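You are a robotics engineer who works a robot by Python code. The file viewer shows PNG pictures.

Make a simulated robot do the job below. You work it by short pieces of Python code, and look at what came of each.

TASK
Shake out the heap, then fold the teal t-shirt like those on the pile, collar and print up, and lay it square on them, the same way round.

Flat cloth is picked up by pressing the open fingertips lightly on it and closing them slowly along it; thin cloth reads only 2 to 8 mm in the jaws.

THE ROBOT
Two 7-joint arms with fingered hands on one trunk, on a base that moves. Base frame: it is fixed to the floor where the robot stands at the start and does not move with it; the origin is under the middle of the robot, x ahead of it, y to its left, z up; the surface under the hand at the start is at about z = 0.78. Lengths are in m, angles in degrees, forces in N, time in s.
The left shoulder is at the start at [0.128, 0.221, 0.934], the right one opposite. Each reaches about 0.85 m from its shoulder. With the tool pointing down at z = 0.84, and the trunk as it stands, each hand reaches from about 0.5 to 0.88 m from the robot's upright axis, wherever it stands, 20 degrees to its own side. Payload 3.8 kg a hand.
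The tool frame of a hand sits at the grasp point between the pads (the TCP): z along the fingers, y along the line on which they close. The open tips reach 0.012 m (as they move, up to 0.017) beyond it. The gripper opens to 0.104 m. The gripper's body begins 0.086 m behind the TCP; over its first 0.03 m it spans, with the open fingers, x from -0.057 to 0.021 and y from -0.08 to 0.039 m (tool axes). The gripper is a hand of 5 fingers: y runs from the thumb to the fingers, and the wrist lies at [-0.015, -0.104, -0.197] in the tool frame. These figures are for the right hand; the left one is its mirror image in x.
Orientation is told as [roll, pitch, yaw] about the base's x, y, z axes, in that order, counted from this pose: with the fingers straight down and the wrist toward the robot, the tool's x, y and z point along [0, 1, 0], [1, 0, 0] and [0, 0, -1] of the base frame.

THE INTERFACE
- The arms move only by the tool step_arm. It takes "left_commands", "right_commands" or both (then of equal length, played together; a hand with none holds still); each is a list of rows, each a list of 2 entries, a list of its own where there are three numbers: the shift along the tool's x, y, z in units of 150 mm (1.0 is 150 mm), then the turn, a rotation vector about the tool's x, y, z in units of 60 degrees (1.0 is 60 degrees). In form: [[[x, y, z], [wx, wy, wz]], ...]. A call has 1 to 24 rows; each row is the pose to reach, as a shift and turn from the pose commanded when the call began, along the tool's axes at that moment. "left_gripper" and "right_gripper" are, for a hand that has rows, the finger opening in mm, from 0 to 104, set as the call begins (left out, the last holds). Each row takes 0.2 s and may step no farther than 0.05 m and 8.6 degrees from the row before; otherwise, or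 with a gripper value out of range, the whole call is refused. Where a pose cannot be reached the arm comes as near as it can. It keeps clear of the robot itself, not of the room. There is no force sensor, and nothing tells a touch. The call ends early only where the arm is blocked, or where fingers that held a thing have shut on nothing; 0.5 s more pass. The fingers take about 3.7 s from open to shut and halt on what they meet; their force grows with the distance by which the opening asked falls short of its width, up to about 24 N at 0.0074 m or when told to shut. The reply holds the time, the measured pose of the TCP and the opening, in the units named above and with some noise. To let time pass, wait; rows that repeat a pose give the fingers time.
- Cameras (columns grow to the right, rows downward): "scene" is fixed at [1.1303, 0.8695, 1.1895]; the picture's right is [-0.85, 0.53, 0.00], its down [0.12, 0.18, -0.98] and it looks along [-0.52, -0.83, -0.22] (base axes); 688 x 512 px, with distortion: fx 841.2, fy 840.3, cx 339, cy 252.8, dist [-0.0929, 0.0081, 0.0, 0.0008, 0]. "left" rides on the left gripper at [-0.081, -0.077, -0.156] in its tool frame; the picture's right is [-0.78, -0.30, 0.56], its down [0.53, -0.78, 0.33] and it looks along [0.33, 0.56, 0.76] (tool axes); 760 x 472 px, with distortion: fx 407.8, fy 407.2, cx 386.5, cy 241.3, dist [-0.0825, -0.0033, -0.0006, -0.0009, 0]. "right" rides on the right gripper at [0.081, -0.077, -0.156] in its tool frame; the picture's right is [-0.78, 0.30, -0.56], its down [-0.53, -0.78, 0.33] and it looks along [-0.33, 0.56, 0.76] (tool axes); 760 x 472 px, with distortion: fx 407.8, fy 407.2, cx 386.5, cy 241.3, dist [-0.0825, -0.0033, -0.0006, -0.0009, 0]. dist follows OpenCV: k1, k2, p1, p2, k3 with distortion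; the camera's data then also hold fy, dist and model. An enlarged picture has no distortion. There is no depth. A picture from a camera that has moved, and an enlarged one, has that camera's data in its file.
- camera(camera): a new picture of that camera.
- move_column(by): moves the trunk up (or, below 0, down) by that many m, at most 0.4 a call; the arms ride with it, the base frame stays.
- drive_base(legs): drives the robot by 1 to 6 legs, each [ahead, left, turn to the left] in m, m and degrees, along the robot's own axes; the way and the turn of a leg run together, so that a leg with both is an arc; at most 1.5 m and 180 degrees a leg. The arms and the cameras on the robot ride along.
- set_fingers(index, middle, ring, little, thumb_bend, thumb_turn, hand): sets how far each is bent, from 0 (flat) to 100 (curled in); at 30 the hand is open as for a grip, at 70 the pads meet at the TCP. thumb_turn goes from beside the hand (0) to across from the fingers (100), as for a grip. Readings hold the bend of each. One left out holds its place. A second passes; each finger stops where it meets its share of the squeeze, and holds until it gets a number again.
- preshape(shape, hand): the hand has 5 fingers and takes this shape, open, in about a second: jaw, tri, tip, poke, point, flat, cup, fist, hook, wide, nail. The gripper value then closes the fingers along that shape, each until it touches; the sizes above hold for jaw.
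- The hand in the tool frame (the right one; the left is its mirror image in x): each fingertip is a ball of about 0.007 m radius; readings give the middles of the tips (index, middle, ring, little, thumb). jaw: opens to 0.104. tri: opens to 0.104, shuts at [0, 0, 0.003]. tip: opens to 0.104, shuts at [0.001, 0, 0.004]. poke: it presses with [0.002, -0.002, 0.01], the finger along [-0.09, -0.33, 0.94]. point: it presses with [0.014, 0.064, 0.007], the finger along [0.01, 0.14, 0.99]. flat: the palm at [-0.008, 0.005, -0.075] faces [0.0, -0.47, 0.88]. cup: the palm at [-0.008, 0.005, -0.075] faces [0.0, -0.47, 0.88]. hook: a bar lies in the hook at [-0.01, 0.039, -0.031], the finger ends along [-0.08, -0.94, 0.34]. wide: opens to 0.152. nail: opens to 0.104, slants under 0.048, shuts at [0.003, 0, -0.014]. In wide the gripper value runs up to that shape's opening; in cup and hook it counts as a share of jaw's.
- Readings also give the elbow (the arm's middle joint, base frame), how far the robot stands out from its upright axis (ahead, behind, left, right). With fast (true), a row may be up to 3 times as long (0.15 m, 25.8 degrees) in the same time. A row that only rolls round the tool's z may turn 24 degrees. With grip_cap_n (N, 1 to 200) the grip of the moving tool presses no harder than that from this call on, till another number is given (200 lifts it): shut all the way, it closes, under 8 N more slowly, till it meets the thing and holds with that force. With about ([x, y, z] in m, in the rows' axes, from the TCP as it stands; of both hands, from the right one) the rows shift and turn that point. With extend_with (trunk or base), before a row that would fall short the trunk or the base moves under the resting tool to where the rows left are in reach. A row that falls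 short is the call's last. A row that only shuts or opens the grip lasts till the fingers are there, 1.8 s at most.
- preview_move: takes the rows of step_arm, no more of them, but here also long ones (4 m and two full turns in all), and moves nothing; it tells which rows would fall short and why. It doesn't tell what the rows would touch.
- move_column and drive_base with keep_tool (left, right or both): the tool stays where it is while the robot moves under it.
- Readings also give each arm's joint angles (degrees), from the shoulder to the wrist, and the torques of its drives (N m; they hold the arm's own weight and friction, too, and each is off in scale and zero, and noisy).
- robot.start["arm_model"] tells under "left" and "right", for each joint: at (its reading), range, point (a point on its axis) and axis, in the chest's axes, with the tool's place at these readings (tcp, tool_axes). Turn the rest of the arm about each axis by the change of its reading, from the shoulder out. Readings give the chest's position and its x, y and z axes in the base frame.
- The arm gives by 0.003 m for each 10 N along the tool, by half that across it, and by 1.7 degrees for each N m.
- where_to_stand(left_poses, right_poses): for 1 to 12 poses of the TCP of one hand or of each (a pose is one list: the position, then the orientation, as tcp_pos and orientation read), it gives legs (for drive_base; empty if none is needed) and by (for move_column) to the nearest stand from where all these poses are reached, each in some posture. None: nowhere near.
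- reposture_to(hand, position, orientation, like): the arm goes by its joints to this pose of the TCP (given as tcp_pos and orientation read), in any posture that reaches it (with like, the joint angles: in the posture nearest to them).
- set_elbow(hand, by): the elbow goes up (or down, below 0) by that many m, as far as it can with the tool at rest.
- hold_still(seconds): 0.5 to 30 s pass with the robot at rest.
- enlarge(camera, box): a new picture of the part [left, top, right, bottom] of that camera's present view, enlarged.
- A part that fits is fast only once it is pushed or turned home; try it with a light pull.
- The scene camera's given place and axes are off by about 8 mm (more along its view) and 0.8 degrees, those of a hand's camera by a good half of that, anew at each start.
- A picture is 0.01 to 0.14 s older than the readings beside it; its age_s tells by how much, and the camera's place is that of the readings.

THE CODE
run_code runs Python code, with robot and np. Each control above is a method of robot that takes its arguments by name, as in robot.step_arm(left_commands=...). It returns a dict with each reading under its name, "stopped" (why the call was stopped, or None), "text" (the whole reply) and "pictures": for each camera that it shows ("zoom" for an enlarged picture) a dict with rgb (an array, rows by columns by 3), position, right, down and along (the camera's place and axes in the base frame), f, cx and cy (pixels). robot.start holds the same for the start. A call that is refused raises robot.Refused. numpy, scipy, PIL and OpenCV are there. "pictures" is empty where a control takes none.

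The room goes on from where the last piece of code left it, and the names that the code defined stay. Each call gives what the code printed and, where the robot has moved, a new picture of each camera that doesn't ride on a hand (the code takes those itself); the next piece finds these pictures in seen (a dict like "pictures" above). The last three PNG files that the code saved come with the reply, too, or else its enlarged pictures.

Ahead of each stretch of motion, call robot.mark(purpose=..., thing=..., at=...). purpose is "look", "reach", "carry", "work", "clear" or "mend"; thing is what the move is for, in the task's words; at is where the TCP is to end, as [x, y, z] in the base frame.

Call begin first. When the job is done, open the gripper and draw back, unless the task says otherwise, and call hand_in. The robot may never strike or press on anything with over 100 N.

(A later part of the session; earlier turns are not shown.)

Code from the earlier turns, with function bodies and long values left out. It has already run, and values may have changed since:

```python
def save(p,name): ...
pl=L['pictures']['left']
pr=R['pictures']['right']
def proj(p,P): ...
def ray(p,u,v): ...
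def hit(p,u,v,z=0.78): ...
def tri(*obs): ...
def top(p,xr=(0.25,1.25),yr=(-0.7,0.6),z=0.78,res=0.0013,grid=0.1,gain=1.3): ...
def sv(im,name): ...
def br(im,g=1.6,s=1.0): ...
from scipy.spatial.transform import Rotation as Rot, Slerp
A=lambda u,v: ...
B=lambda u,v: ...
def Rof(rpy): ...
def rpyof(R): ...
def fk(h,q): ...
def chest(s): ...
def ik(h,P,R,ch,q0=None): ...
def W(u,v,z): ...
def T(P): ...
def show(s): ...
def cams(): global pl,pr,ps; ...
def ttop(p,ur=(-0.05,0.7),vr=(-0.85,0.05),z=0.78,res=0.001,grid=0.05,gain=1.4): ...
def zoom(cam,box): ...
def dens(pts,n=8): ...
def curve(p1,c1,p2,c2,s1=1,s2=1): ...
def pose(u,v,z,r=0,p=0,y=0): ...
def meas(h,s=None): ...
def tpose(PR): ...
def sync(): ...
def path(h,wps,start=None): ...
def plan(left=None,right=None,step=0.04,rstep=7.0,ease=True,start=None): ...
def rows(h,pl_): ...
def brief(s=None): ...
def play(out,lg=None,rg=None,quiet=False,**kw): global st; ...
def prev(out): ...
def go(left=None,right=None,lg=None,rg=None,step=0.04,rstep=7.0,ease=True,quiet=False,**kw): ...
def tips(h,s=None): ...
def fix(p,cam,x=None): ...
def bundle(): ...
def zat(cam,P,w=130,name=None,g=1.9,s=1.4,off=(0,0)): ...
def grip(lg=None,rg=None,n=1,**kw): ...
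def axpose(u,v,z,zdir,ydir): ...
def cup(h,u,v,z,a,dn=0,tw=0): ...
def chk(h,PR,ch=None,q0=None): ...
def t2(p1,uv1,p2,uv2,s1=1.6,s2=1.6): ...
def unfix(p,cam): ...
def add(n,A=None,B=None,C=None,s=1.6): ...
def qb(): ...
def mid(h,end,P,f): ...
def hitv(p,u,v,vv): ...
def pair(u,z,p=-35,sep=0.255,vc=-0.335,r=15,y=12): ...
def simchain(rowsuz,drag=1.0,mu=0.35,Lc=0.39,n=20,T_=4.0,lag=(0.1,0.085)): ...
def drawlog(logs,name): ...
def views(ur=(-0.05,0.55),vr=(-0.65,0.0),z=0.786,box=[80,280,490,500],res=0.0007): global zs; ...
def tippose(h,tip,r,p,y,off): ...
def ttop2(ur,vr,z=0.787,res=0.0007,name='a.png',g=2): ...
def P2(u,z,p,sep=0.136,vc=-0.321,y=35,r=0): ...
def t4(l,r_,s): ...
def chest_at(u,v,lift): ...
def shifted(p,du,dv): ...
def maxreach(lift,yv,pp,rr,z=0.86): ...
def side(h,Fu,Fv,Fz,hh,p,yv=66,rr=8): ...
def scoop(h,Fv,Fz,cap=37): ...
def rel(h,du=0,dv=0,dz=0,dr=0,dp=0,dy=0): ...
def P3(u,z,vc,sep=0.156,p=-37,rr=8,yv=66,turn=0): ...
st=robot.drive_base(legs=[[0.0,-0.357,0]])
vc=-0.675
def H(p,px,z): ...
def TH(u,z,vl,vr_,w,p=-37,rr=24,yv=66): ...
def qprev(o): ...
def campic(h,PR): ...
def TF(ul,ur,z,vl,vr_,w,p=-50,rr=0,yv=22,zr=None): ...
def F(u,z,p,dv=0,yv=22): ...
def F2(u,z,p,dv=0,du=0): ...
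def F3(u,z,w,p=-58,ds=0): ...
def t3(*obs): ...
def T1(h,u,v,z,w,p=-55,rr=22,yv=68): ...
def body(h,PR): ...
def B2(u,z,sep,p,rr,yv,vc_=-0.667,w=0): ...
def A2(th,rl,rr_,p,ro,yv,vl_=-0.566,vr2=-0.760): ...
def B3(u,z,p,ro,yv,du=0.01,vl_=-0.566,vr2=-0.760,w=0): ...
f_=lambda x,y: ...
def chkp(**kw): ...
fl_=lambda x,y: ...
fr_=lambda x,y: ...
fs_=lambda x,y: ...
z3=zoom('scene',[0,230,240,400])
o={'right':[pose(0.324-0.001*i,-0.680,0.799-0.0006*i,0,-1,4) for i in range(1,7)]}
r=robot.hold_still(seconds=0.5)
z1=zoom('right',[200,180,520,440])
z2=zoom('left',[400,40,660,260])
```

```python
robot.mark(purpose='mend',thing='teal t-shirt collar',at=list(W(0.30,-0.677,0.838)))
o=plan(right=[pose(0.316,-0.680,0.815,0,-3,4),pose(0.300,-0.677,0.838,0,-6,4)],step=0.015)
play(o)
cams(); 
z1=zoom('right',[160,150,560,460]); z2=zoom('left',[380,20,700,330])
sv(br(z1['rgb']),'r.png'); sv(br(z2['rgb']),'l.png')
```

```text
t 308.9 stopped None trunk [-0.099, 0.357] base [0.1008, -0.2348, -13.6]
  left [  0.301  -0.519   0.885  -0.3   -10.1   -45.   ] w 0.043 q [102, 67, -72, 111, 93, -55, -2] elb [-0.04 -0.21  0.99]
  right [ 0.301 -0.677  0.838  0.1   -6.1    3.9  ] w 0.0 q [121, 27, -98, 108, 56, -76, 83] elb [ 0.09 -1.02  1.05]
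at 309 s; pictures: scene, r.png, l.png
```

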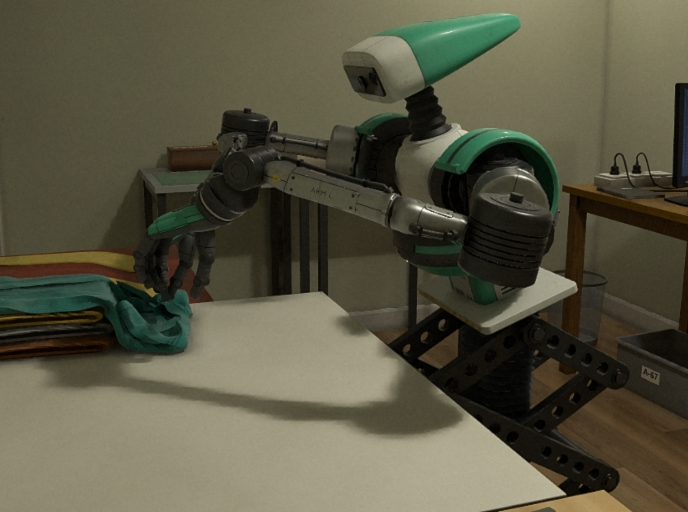

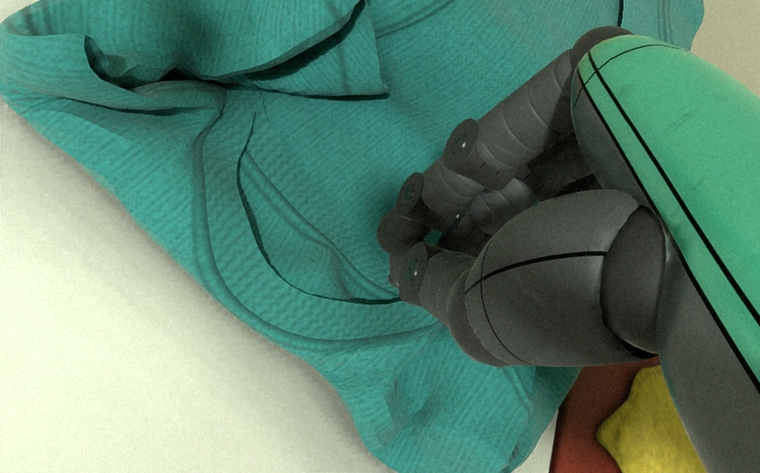

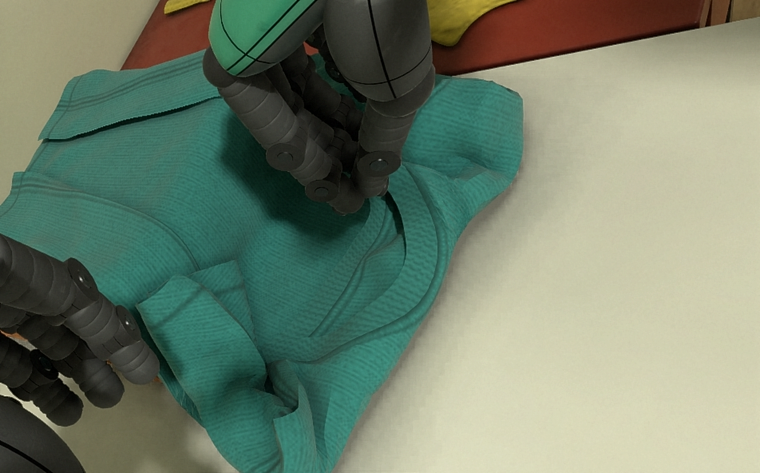

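```python
print('seam left end',t3((z1,(243,150)),(z2,(308,335))))
print('seam kink',t3((z1,(332,245)),(z2,(362,255))))
for z in (0.787,0.795):
    print(z,[np.round(hit(z1,x,y,z),3) for x,y in [(243,150),(290,205),(332,245),(385,285)]])
    print(z,[np.round(hit(z2,x,y,z),3) for x,y in [(308,335),(335,295),(362,255),(390,225)]])
print(st.keys() if isinstance(st,dict) else type(st))
print(st['right_fingertips'])
```

```text
seam left end (array([ 0.333, -0.62 ,  0.77 ]), array([0.003, 0.003]))
seam kink (array([ 0.319, -0.673,  0.77 ]), array([0.003, 0.003]))
0.787 [array([ 0.706, -0.309,  0.787]), array([ 0.692, -0.333,  0.787]), array([ 0.682, -0.353,  0.787]), array([ 0.674, -0.379,  0.787])]
0.787 [array([ 0.701, -0.301,  0.787]), array([ 0.689, -0.323,  0.787]), array([ 0.677, -0.345,  0.787]), array([ 0.664, -0.361,  0.787])]
0.795 [array([ 0.701, -0.308,  0.795]), array([ 0.688, -0.33 ,  0.795]), array([ 0.678, -0.35 ,  0.795]), array([ 0.67 , -0.375,  0.795])]
0.795 [array([ 0.697, -0.296,  0.795]), array([ 0.685, -0.317,  0.795]), array([ 0.674, -0.339,  0.795]), array([ 0.661, -0.354,  0.795])]
dict_keys(['stopped', 'text', 'time_s', 'left_tcp_pos', 'left_orientation', 'left_width', 'left_shape', 'left_bend', 'left_fingertips', 'left_joint angles', 'left_joint torques', 'left_elbow', 'right_tcp_pos', 'right_orientation', 'right_width', 'right_shape', 'right_bend', 'right_fingertips', 'right_joint angles', 'right_joint torques', 'right_elbow', "right joints allow a turn about the tool's z of", 'trunk travel left (down, up)', 'robot x, y, heading', 'stands out', 'chest position', 'chest axes', 'pictures'])
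[[0.0079, 0.006, 0.0049], [-0.0102, 0.0005, 0.0032], [-0.0269, 0.0006, 0.0], [-0.0429, 0.0026, -0.0119], [0.0018, -0.0014, 0.0012]]
at 309 s; pictures: none, as the robot has not moved
```

```python
robot.mark(purpose='mend',thing='teal t-shirt collar',at=list(W(0.287,-0.657,0.792)))
o=plan(right=[pose(0.326,-0.660,0.825,0,0,3),pose(0.331,-0.657,0.7925,0,1,2)],step=0.015)
o2={'right':[pose(0.347-(min(104,18+5.6*i)+15)/2000,-0.657,0.7925,0,1,2) for i in range(1,17)]}
print(qprev(o)['text'][:80], qprev({'right':[o['right'][-1],o2['right'][-1]]})['text'][:80])
play(o,rg=18)
cams(); z1=zoom('right',[200,180,520,440]); sv(br(z1['rgb']),'r0.png')
print(st['right_fingertips'])
```

```text
every row is in reach
right fingertips at the last pose, as now bent (base frame every row is in reach
right fingertips at the last pose, as now bent (base frame
t 310.8 stopped None trunk [-0.099, 0.357] base [0.1008, -0.2349, -13.6]
  left [  0.3    -0.52    0.886  -0.2   -10.1   -45.   ] w 0.043 q [102, 67, -72, 111, 93, -55, -2] elb [-0.04 -0.21  0.99]
  right [ 0.332 -0.656  0.796  0.1    0.5    2.2  ] w 0.0186 q [116, 19, -98, 92, 60, -73, 78] elb [ 0.1  -0.98  1.03]
[[0.0059, 0.0167, 0.0037], [-0.0111, 0.0156, 0.0041], [-0.0276, 0.0169, -0.0005], [-0.0427, 0.0189, -0.012], [-0.0001, -0.0166, 0.0027]]
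at 311 s; pictures: scene, r0.png
```

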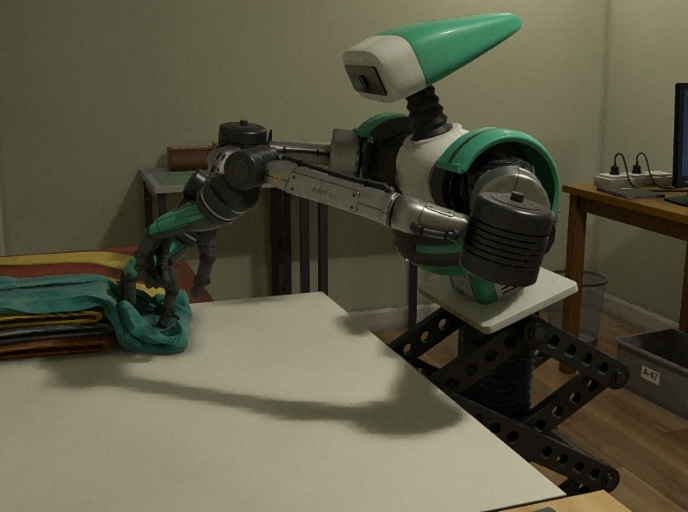

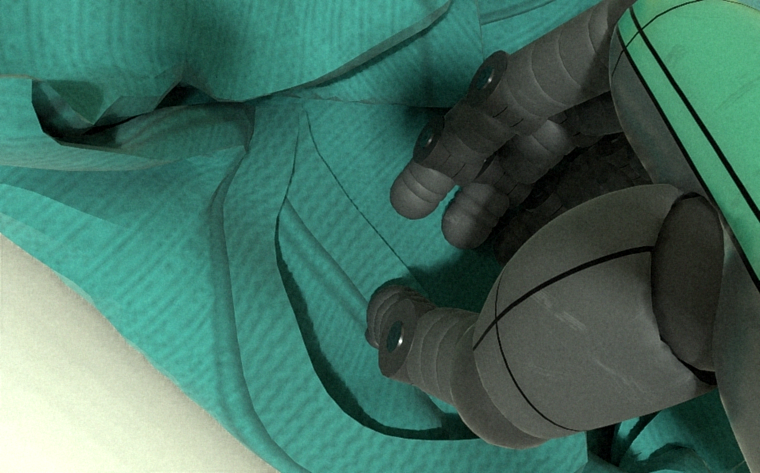

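```python
o2={'right':[pose(0.348-(min(104,18+5.6*i)+15)/2000,-0.657,0.7945,0,1,2) for i in range(1,17)]}
play(o2,rg=104)
cams(); sv(br(pr['rgb']),'r.png'); sv(br(pl['rgb']),'l.png'); z3=zoom('scene',[0,230,240,400]); sv(br(z3['rgb']),'s.png')
print(st['right_fingertips'])
```

```text
t 314.5 stopped None trunk [-0.099, 0.357] base [0.1009, -0.2348, -13.6]
  left [  0.3    -0.519   0.886  -0.2   -10.1   -45.   ] w 0.043 q [102, 67, -72, 111, 93, -55, -2] elb [-0.04 -0.21  0.99]
  right [ 0.29  -0.656  0.796 -0.     0.2    2.2  ] w 0.0968 q [116, 22, -98, 102, 58, -77, 84] elb [ 0.1  -0.99  1.03]
[[0.0067, 0.0569, 0.0023], [-0.0113, 0.0586, 0.0041], [-0.0283, 0.0597, 0.0005], [-0.043, 0.0568, -0.0185], [-0.0003, -0.0606, 0.0005]]
at 316 s; pictures: scene, r.png, l.png, s.png
```

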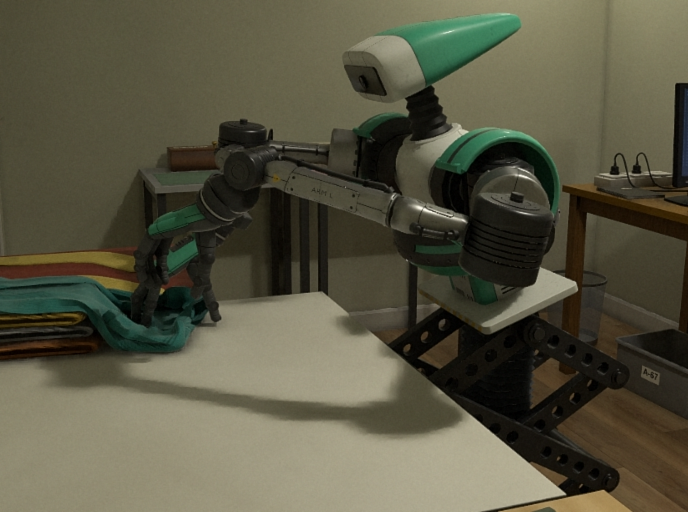

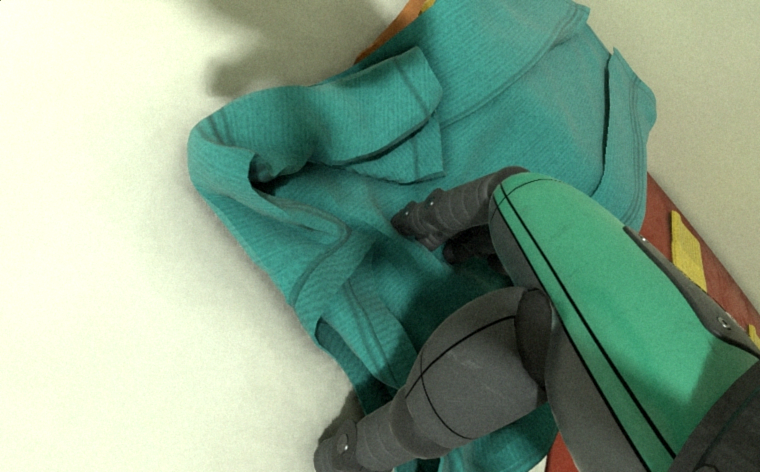

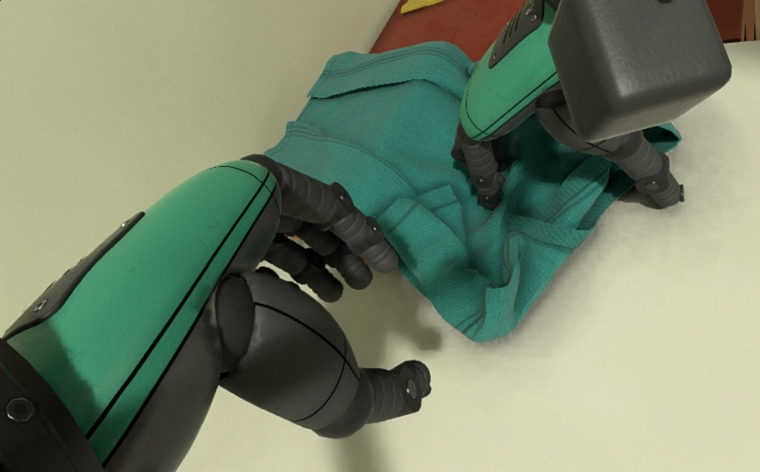

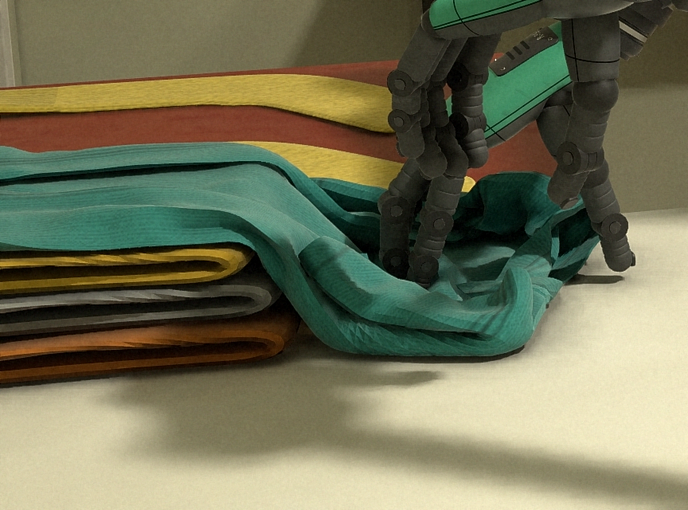

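```python
def T3(P): return np.round(T(P),3)
zs_new=zoom('scene',[0,270,160,390])
sv(br(zs_new['rgb']),'s.png')
z1=zoom('right',[160,40,560,472]); z2=zoom('left',[360,80,720,360])
sv(br(z1['rgb']),'r.png'); sv(br(z2['rgb']),'l.png')
for nm,a,b in [('yellow',(303,245),(250,258)),('grey',(331,288),(279,298)),('orange',(335,325),(287,335))]:
    print(nm,[np.round(hitv(z3,x,y,-0.578),3) for x,y in (a,b)])
print(st['stands out'], st['robot x, y, heading'])
```

```text
yellow [array([ 0.413, -0.578,  0.843]), array([ 0.44 , -0.578,  0.838])]
grey [array([ 0.401, -0.578,  0.818]), array([ 0.427, -0.578,  0.816])]
orange [array([ 0.4  , -0.578,  0.798]), array([ 0.424, -0.578,  0.795])]
[0.65, 0.34, 0.55, 0.36] [0.1009, -0.2348, -13.6]
at 318 s; pictures: s.png, r.png, l.png
```

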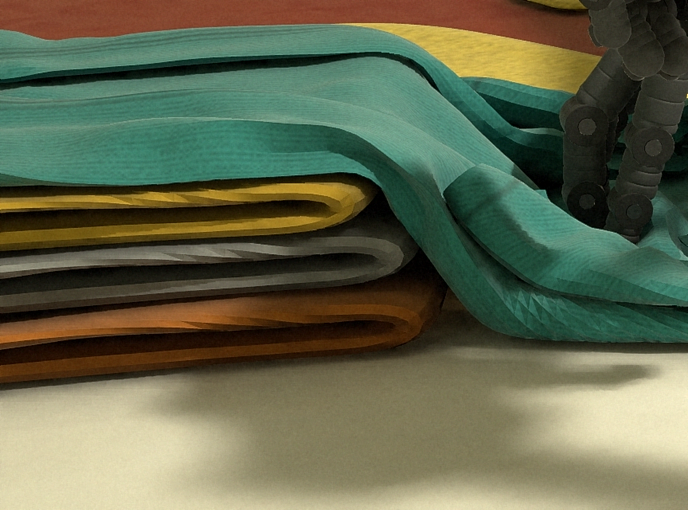

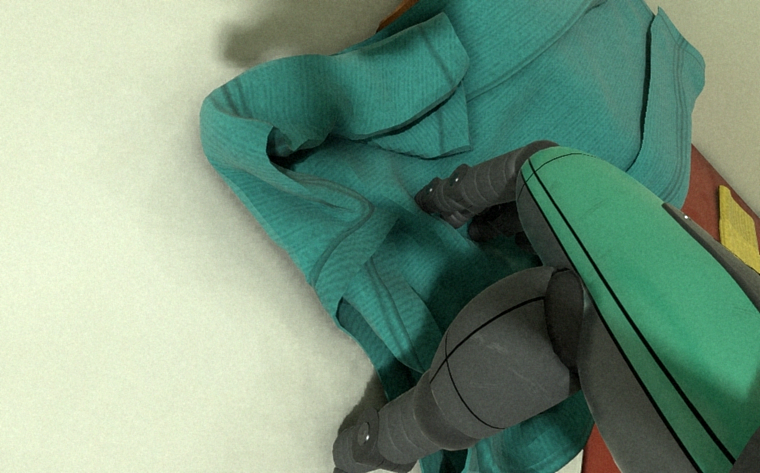

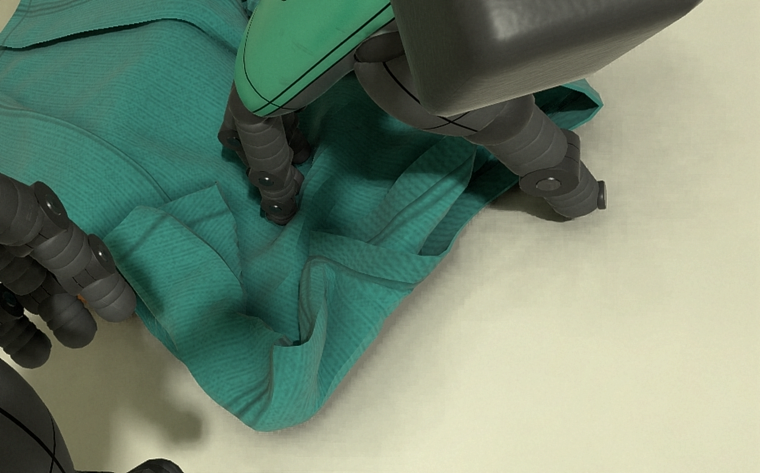

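```python
robot.mark(purpose='mend',thing='teal t-shirt shoulders',at=list(W(0.32,-0.79,0.96)))
o=plan(right=[pose(0.286,-0.657,0.83,0,0,3),pose(0.29,-0.70,0.91,0,-4,14),pose(0.32,vc-0.12,0.96,0,-8,30)],
       left=[pose(0.30,-0.52,0.895,0,-10,-45),pose(0.305,-0.525,0.925,0,-9,-38),pose(0.32,vc+0.135,0.96,0,-8,-30)])
print(qprev(o)['text'][:80])
play(o)
grip(rg=44) if False else None
cams(); sv(br(pr['rgb']),'r.png'); sv(br(pl['rgb']),'l.png'); z3=zoom('scene',[0,230,240,400]); sv(br(z3['rgb']),'s.png')
```

```text
every row is in reach
left fingertips at the last pose, as now bent (base frame)
t 320.8 stopped None trunk [-0.099, 0.357] base [0.1009, -0.2348, -13.6]
  left [  0.32   -0.539   0.96   -0.2    -8.2   -30.1  ] w 0.043 q [114, 58, -72, 107, 83, -68, 22] elb [ 0.   -0.24  1.02]
  right [ 0.32  -0.794  0.96  -0.2   -8.2   30.   ] w 0.0971 q [123, 52, -84, 107, 83, -64, 29] elb [ 0.02 -1.12  1.05]
at 322 s; pictures: scene, r.png, l.png, s.png
```

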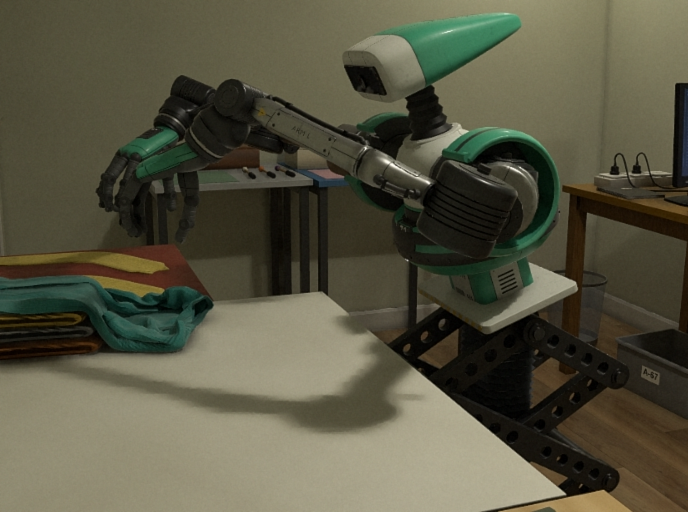

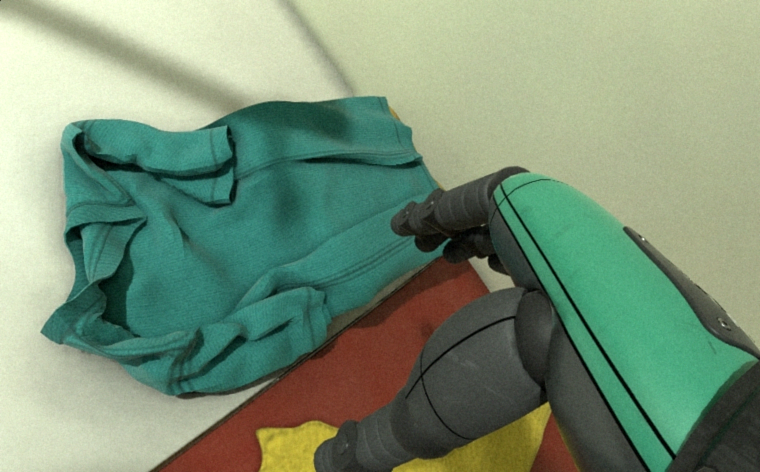

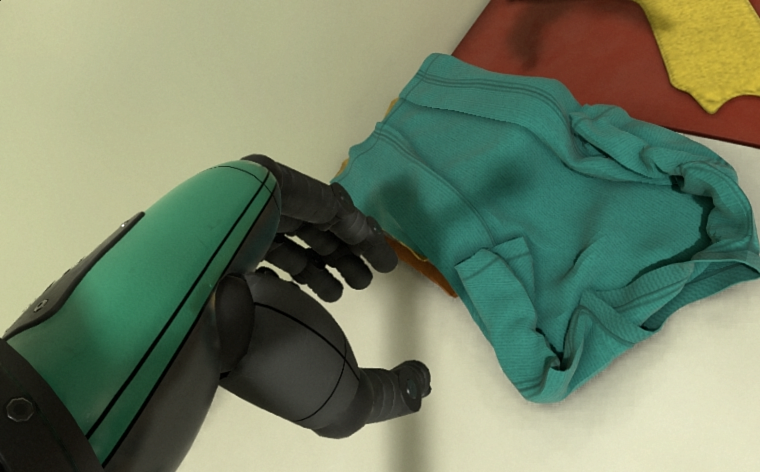

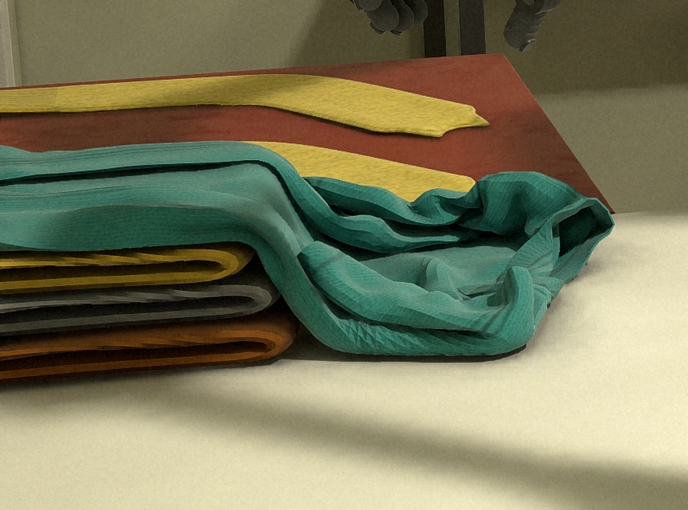

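```python
ttop2((0.18,0.66),(-0.86,-0.50),z=0.81,res=0.0007)
z1=zoom('right',[20,90,380,420]); z2=zoom('left',[420,90,760,420])
sv(br(z1['rgb']),'r.png'); sv(br(z2['rgb']),'l.png')
```

```text
at 324 s; pictures: a.png, r.png, l.png
```

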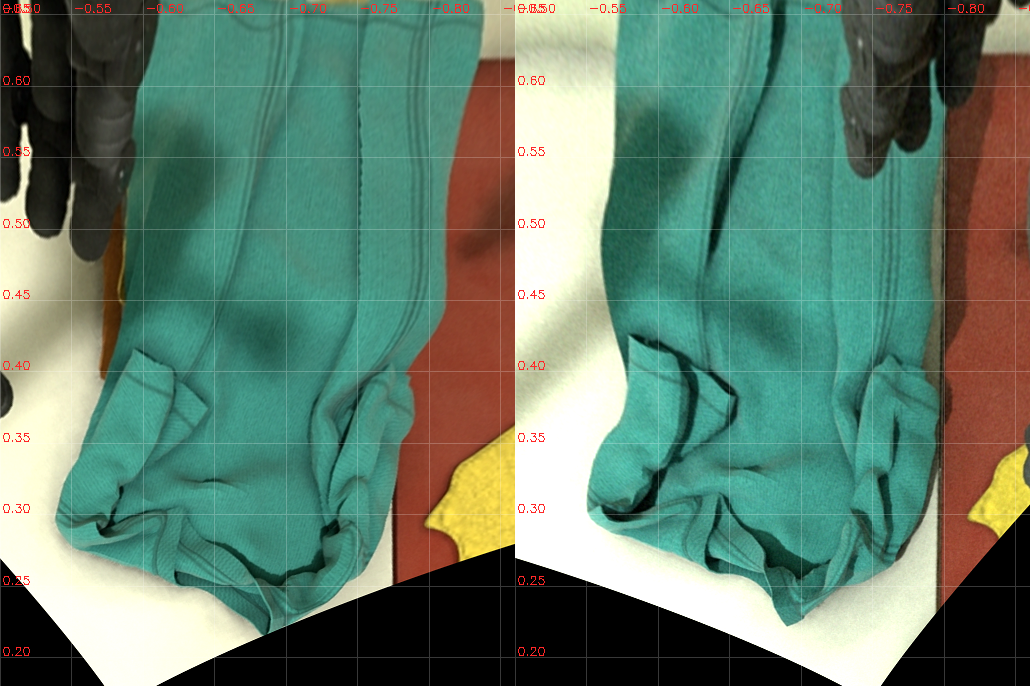

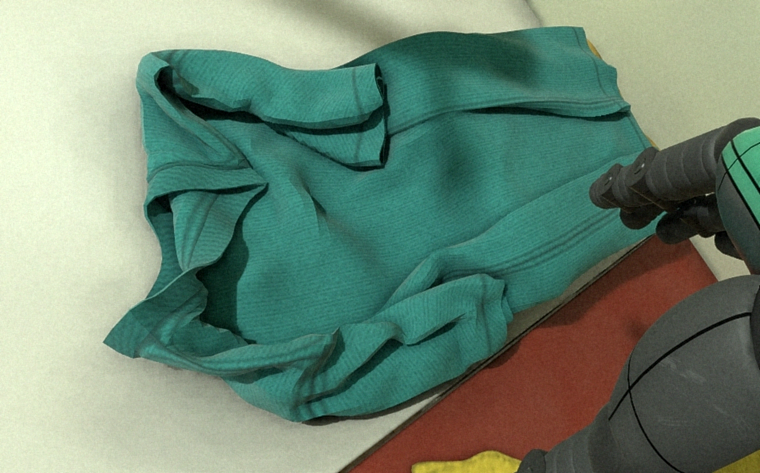

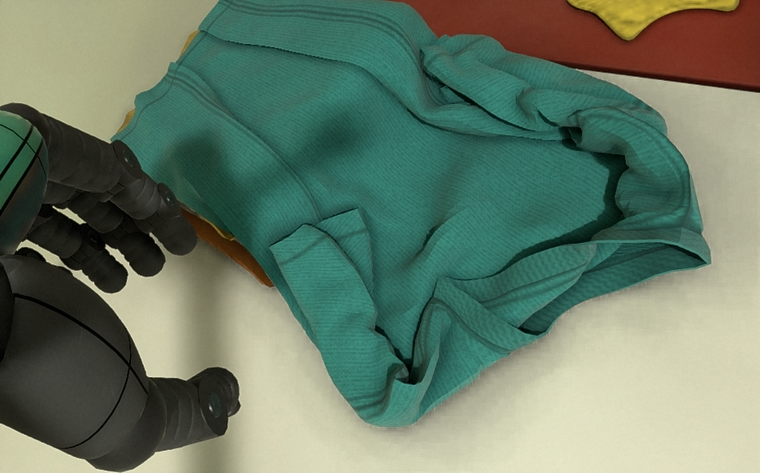

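```python
ttop2((0.30,0.68),(-0.86,-0.50),z=0.848,res=0.0007)
pairs={'Lcuff top':((378,62),(270,246)),'Lcuff inner':((384,165),(358,208)),'Lcuff mid':((384,108),(305,225)),
'Lcollar tip':((268,184),(437,278)),'Rcollar tip':((104,343),(711,264)),'R armhole top':((338,330),(570,128)),
'L fin':((160,68),(402,378)),'back rib high':((183,268),(597,243)),'Rcuff a':((503,280),(425,48))}
for k,(a,b) in pairs.items(): print(k,t3((z1,a),(z2,b)))
print('scene Lcuff', t3((z1,(378,62)),(z3,(300,256))), 'L fin', t3((z1,(160,68)),(z3,(512,266))),'Rtip',t3((z1,(104,343)),(z3,(612,218))))
```

```text
Lcuff top (array([ 0.415, -0.592,  0.819]), array([0.004, 0.004]))
Lcuff inner (array([ 0.396, -0.65 ,  0.784]), array([0.003, 0.003]))
Lcuff mid (array([ 0.41 , -0.618,  0.805]), array([0.002, 0.002]))
Lcollar tip (array([ 0.329, -0.632,  0.77 ]), array([0.003, 0.003]))
Rcollar tip (array([ 0.222, -0.689,  0.788]), array([0.002, 0.002]))
R armhole top (array([ 0.304, -0.737,  0.798]), array([0.004, 0.004]))
L fin (array([ 0.3  , -0.566,  0.809]), array([0.002, 0.002]))
back rib high (array([ 0.26 , -0.675,  0.805]), array([0.002, 0.002]))
Rcuff a (array([ 0.403, -0.765,  0.815]), array([0.003, 0.003]))
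scene Lcuff (array([ 0.413, -0.597,  0.83 ]), array([0.002, 0.002])) L fin (array([ 0.303, -0.574,  0.821]), array([0.005, 0.005])) Rtip (array([ 0.228, -0.695,  0.808]), array([0.006, 0.006]))
at 324 s; pictures: a.png
```

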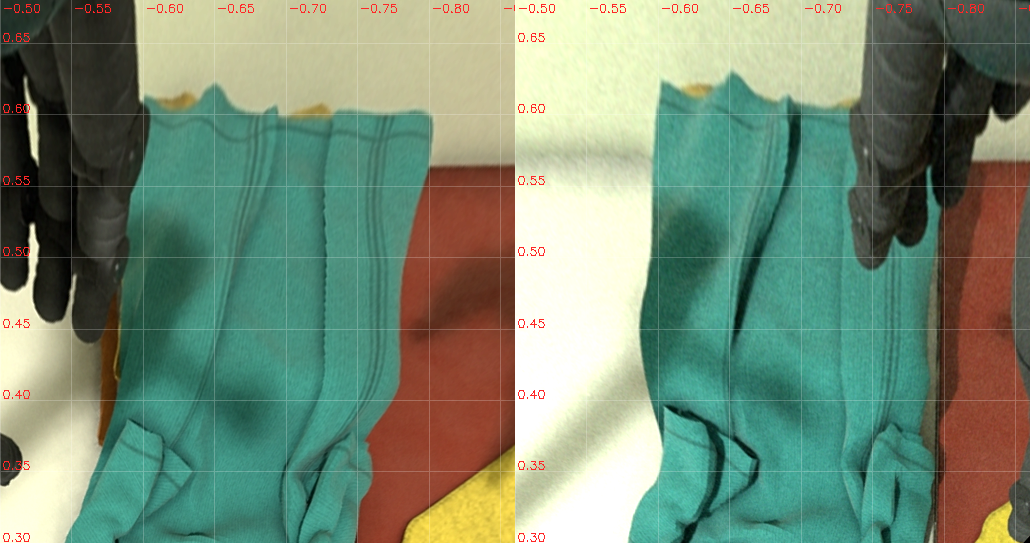

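```python
def IDX(h,u,v,z,w,yaw,p=0,r=0):
    # pose that puts the index tip centre at (u,v,z)
    P,Rm_=pose(0,0,0,r,p,yaw)
    off=np.array([0.006 if h=='right' else -0.006,(w+14)/2000,0.004])
    return (W(u,v,z)-Rm_@off,Rm_)
wps=[IDX('left',0.296,-0.66,0.87,75,-45,-3),IDX('left',0.293,-0.684,0.82,75,-50),IDX('left',0.292,-0.685,0.798,75,-50)]
o=plan(left=wps,step=0.03)
o2=plan(left=[IDX('left',0.262,-0.648,0.797,75,-50),IDX('left',0.238,-0.617,0.799,75,-48,-1),IDX('left',0.215,-0.592,0.802,75,-45,-2)],step=0.014,start={'left':wps[-1]})
print(qprev(o)['text'][:60]); print(qprev({'left':[o['left'][-1]]+o2['left'][1::2]+[o2['left'][-1]]})['text'][:200])
print(tpose(o2['left'][-1]) if False else T(o2['left'][-1][0]), len(o['left']),len(o2['left']))
```

```text
every row is in reach
left fingertips at the last pose, as n
every row is in reach
left fingertips at the last pose, as now bent (base frame): [[0.597, -0.243, 0.801], [0.612, -0.234, 0.801], [0.625, -0.226, 0.804], [0.64, -0.22, 0.817], [0.572, -0.19, 0.8]]
[ 0.1877 -0.5562  0.8044] 8 9
at 326 s; pictures: scene
```

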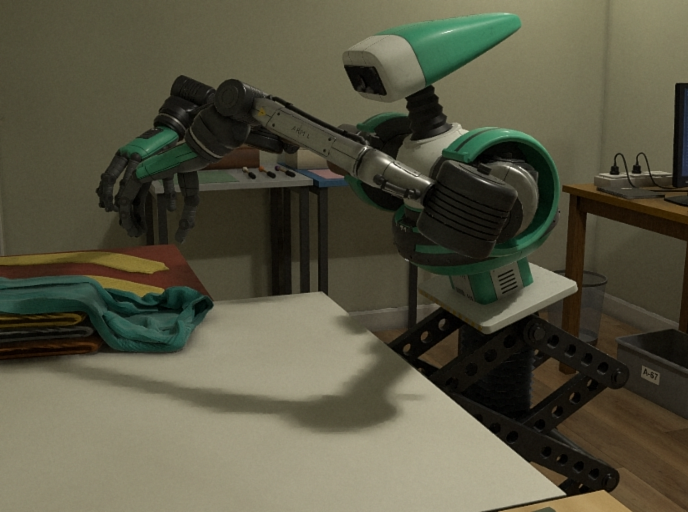

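```python
robot.mark(purpose='mend',thing='teal t-shirt collar',at=list(o2['left'][-1][0]))
play(o,lg=75)
cams(); z1=zoom('right',[20,90,380,420]); sv(br(z1['rgb']),'r.png'); sv(br(pl['rgb']),'l.png')
```

```text
t 328.5 stopped None trunk [-0.099, 0.357] base [0.1009, -0.2348, -13.6]
  left [  0.269  -0.647   0.802  -0.1     0.    -49.9  ] w 0.0754 q [101, 47, -81, 111, 76, -59, 16] elb [ 0.04 -0.28  0.97]
  right [ 0.32  -0.794  0.96  -0.2   -8.2   30.   ] w 0.0971 q [123, 52, -84, 107, 83, -64, 30] elb [ 0.02 -1.12  1.05]
at 329 s; pictures: scene, r.png, l.png
```

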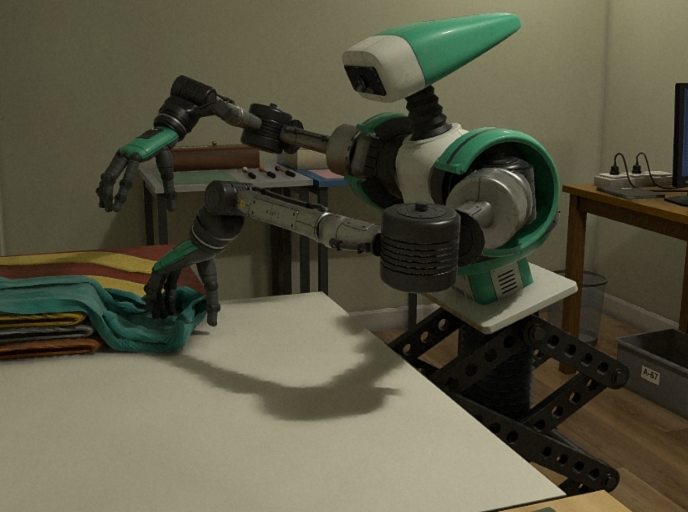

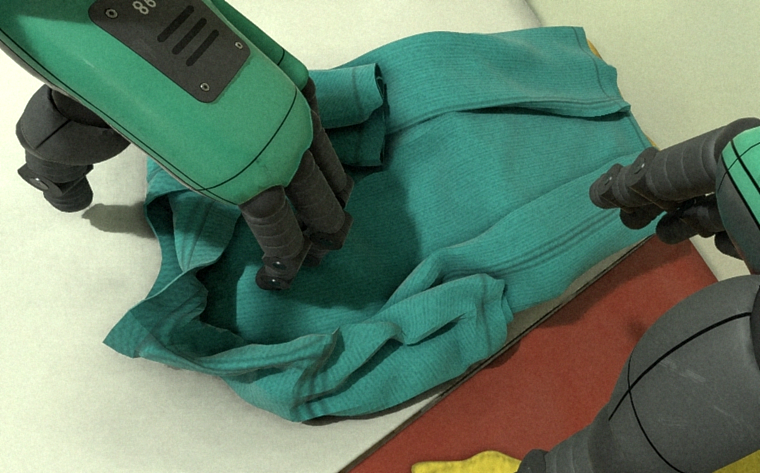

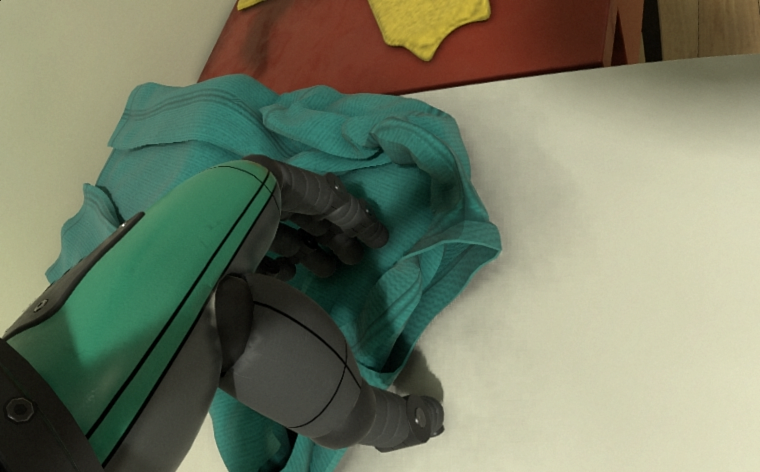

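```python
o2=plan(left=[IDX('left',0.262,-0.648,0.7955,75,-50),IDX('left',0.238,-0.617,0.798,75,-48,-1),IDX('left',0.215,-0.592,0.802,75,-45,-2)],step=0.014)
play(o2)
cams(); z1=zoom('right',[0,40,400,420]); sv(br(z1['rgb']),'r.png'); sv(br(pl['rgb']),'l.png'); z3=zoom('scene',[20,230,280,400]); sv(br(z3['rgb']),'s.png')
```

```text
t 333.3 stopped None trunk [-0.099, 0.357] base [0.1009, -0.2348, -13.6]
  left [  0.188  -0.556   0.805  -0.     -1.8   -45.2  ] w 0.0757 q [99, 74, -80, 134, 77, -55, 18] elb [-0.07 -0.2   0.99]
  right [ 0.32  -0.794  0.96  -0.2   -8.2   30.   ] w 0.0971 q [123, 52, -84, 107, 83, -64, 29] elb [ 0.02 -1.12  1.05]
at 334 s; pictures: scene, r.png, l.png, s.png
```

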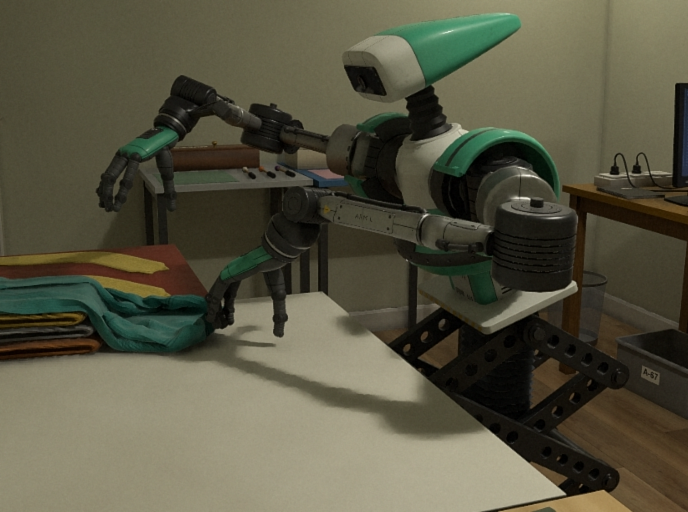

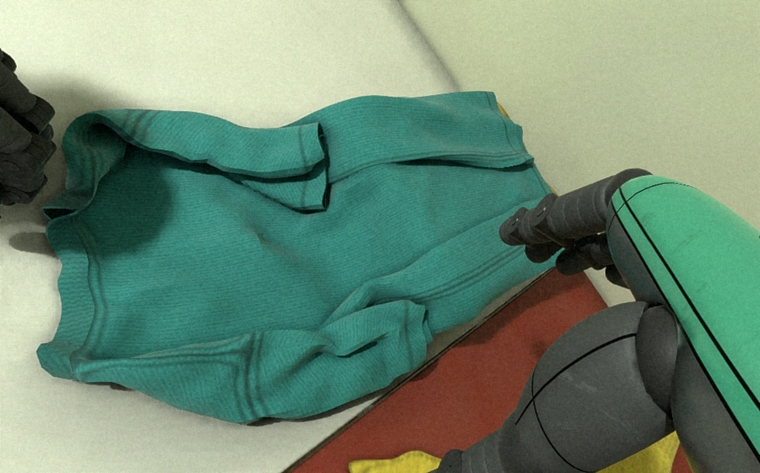

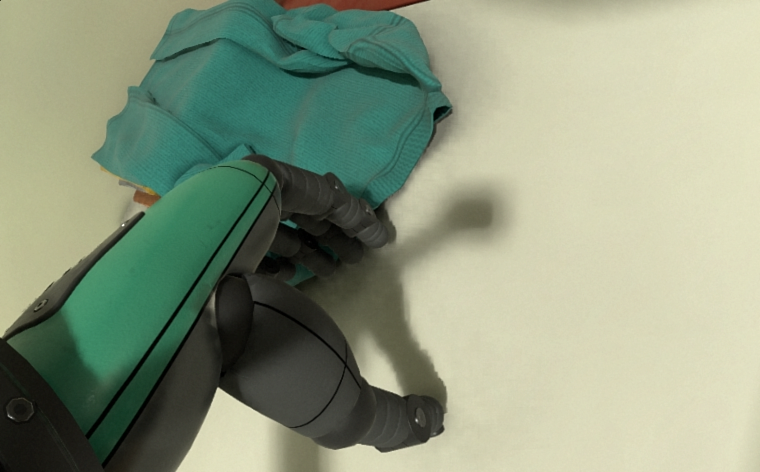

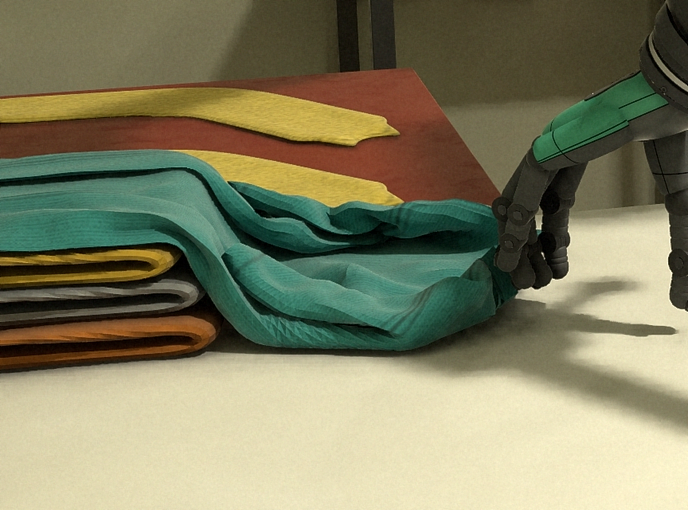

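```python
robot.mark(purpose='mend',thing='teal t-shirt left shoulder',at=list(W(0.29,-0.53,0.92)))
o=plan(left=[pose(0.195,-0.545,0.85,0,-3,-45),pose(0.29,-0.53,0.93,0,-6,-42)])
print(qprev(o)['text'][:40])
play(o,lg=60)
cams()
ttop2((0.17,0.47),(-0.83,-0.50),z=0.80,res=0.00065)
z1=zoom('right',[10,90,370,420]); z2=zoom('left',[400,60,760,420]); z3=zoom('scene',[60,250,240,380])
sv(br(z1['rgb']),'r.png'); sv(br(z2['rgb']),'l.png')
```

```text
every row is in reach
left fingertips at
t 336.8 stopped None trunk [-0.099, 0.357] base [0.1009, -0.2348, -13.6]
  left [  0.291  -0.529   0.929   0.2    -5.9   -42.2  ] w 0.0596 q [110, 63, -72, 110, 92, -65, 7] elb [-0.02 -0.22  1.01]
  right [ 0.32  -0.794  0.96  -0.2   -8.2   30.   ] w 0.0971 q [123, 52, -84, 107, 83, -64, 29] elb [ 0.02 -1.12  1.05]
at 338 s; pictures: scene, a.png, r.png, l.png
```

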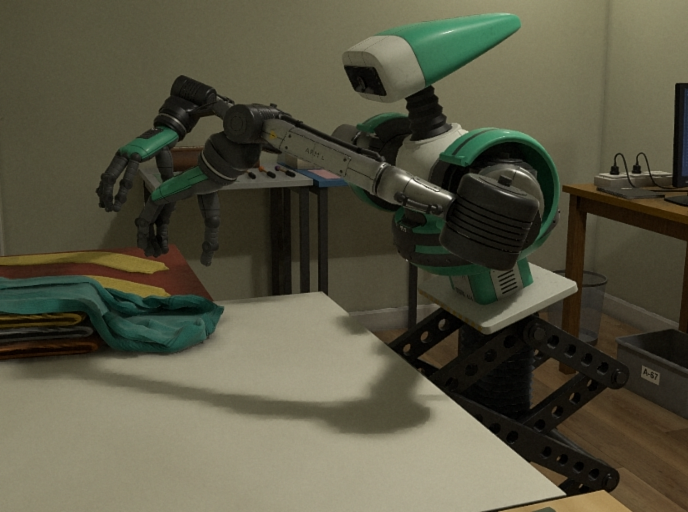

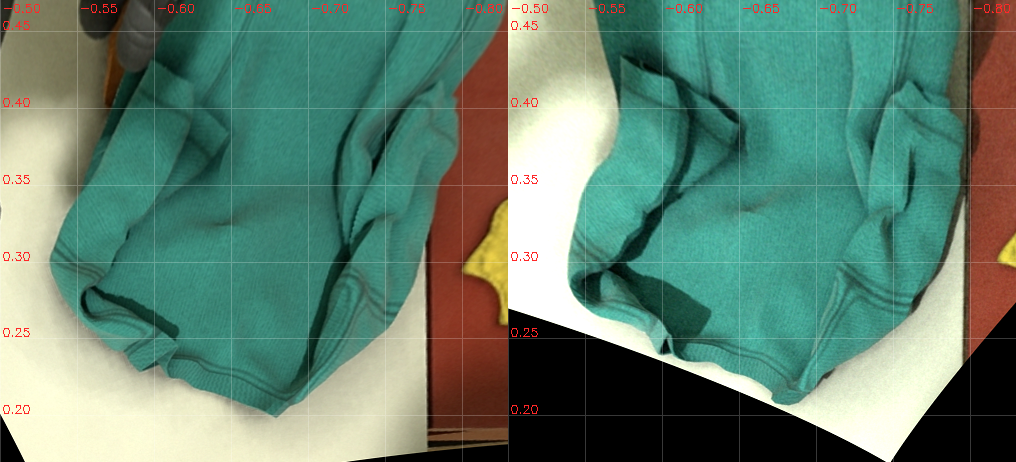

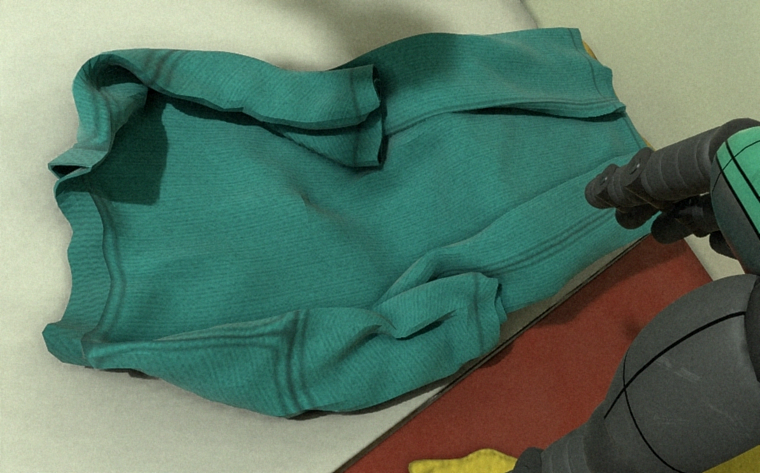

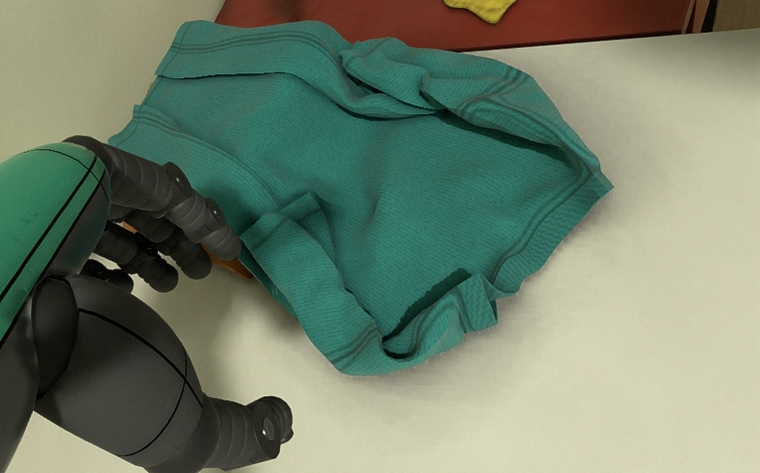

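```python
sv(br(z3['rgb']),'s.png')
z4=zoom('right',[150,250,330,400]); sv(br(z4['rgb']),'r.png')
z5=zoom('left',[480,70,700,220]); sv(br(z5['rgb']),'l.png')
for nm,xy in dict(cuff_in=(480,274),cuff_mid=(497,285),cuff_out=(503,340),in_mid=(400,295),out_mid=(440,378),tip=(305,310),arm_out=(300,415)).items():
    print(nm,[T3(hit(z1,*xy,z)) for z in (0.80,0.82)])
```

```text
cuff_in [array([ 0.407, -0.754,  0.8  ]), array([ 0.393, -0.755,  0.82 ])]
cuff_mid [array([ 0.414, -0.767,  0.8  ]), array([ 0.4  , -0.767,  0.82 ])]
cuff_out [array([ 0.393, -0.8  ,  0.8  ]), array([ 0.38 , -0.798,  0.82 ])]
in_mid [array([ 0.35 , -0.739,  0.8  ]), array([ 0.34 , -0.741,  0.82 ])]
out_mid [array([ 0.342, -0.795,  0.8  ]), array([ 0.332, -0.793,  0.82 ])]
tip [array([ 0.3 , -0.72,  0.8 ]), array([ 0.293, -0.724,  0.82 ])]
arm_out [array([ 0.271, -0.767,  0.8  ]), array([ 0.266, -0.767,  0.82 ])]
at 340 s; pictures: s.png, r.png, l.png
```

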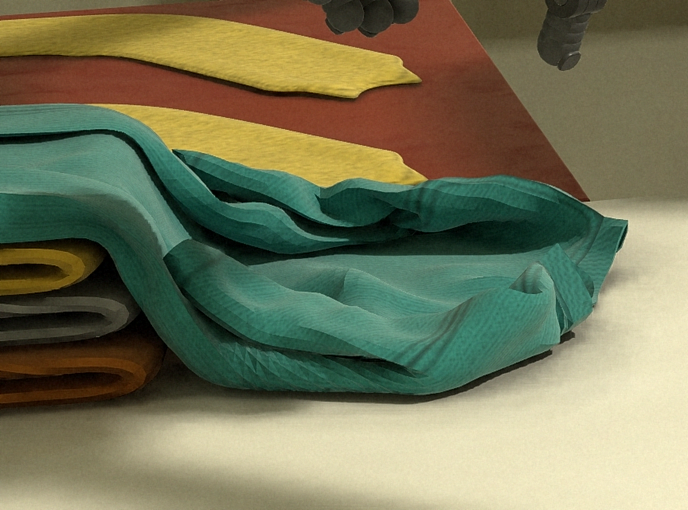

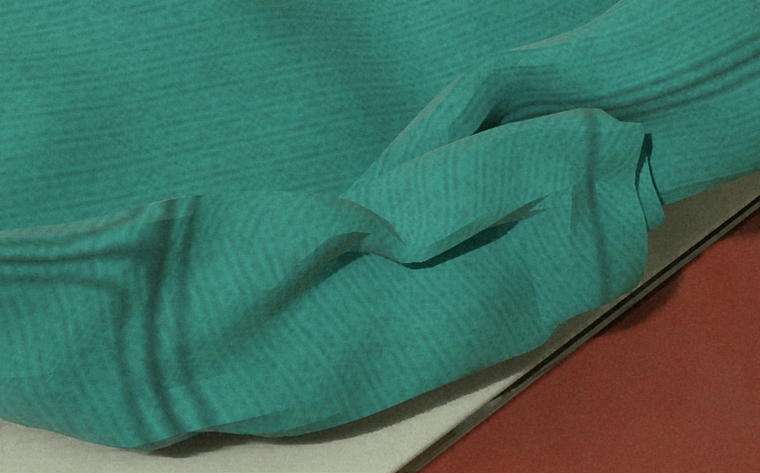

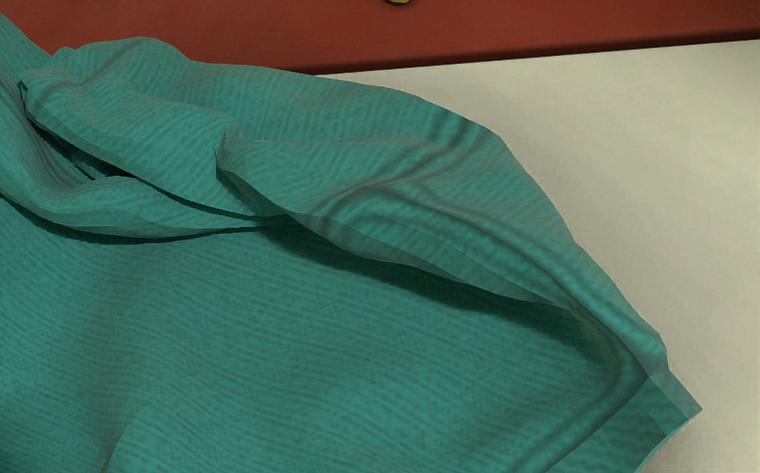

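```python
def PZ(h,u,v,z,yaw,p=0,lean=0):
    P,Rm_=pose(u,v,z,0,p,yaw)
    s_=1 if h=='right' else -1
    return (P,Rm_@Rot.from_rotvec([0,-s_*np.radians(lean),0]).as_matrix())
def tipsat(h,PR,w):
    s_=1 if h=='right' else -1; y_=(w+14)/2000
    L_=np.array([[.006*s_,y_,.004],[-.011*s_,y_,.004],[-.028*s_,y_,0],[-.043*s_,y_+.002,-.013],[0,-y_,.003]])
    return np.array([T3(PR[0]+PR[1]@x) for x in L_])
g=PZ('right',0.340,-0.766,0.807,78,-3,15)
print(tipsat('right',g,62)); print(body('right',g))
wps=[PZ('right',0.335,-0.775,0.88,62,-5,8),PZ('right',0.34,-0.767,0.84,78,-3,15),g]
o=plan(right=wps,step=0.03)
print(len(o['right']),qprev(o)['text'][:300])
print(qprev({'right':[g,PZ('right',0.335,-0.75,0.835,78,-3,15),PZ('right',0.325,-0.69,0.82,85,0,12)]})['text'][:300])
```

```text
[[ 0.343 -0.728  0.804]
 [ 0.359 -0.731  0.808]
 [ 0.374 -0.735  0.816]
 [ 0.385 -0.736  0.833]
 [ 0.333 -0.803  0.802]]
{'cam': [0.207, -0.823, 0.933], 'wrist': [0.281, -0.87, 0.995], 'heel': [0.297, -0.844, 0.899]}
9 every row is in reach
right fingertips at the last pose, as now bent (base frame): [[0.705, -0.401, 0.805], [0.722, -0.407, 0.809], [0.736, -0.413, 0.817], [0.743, -0.421, 0.839], [0.66, -0.509, 0.803]]
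every row is in reach
right fingertips at the last pose, as now bent (base frame): [[0.701, -0.322, 0.816], [0.719, -0.326, 0.818], [0.734, -0.33, 0.826], [0.743, -0.336, 0.848], [0.67, -0.435, 0.819]]
at 343 s; pictures: scene
```

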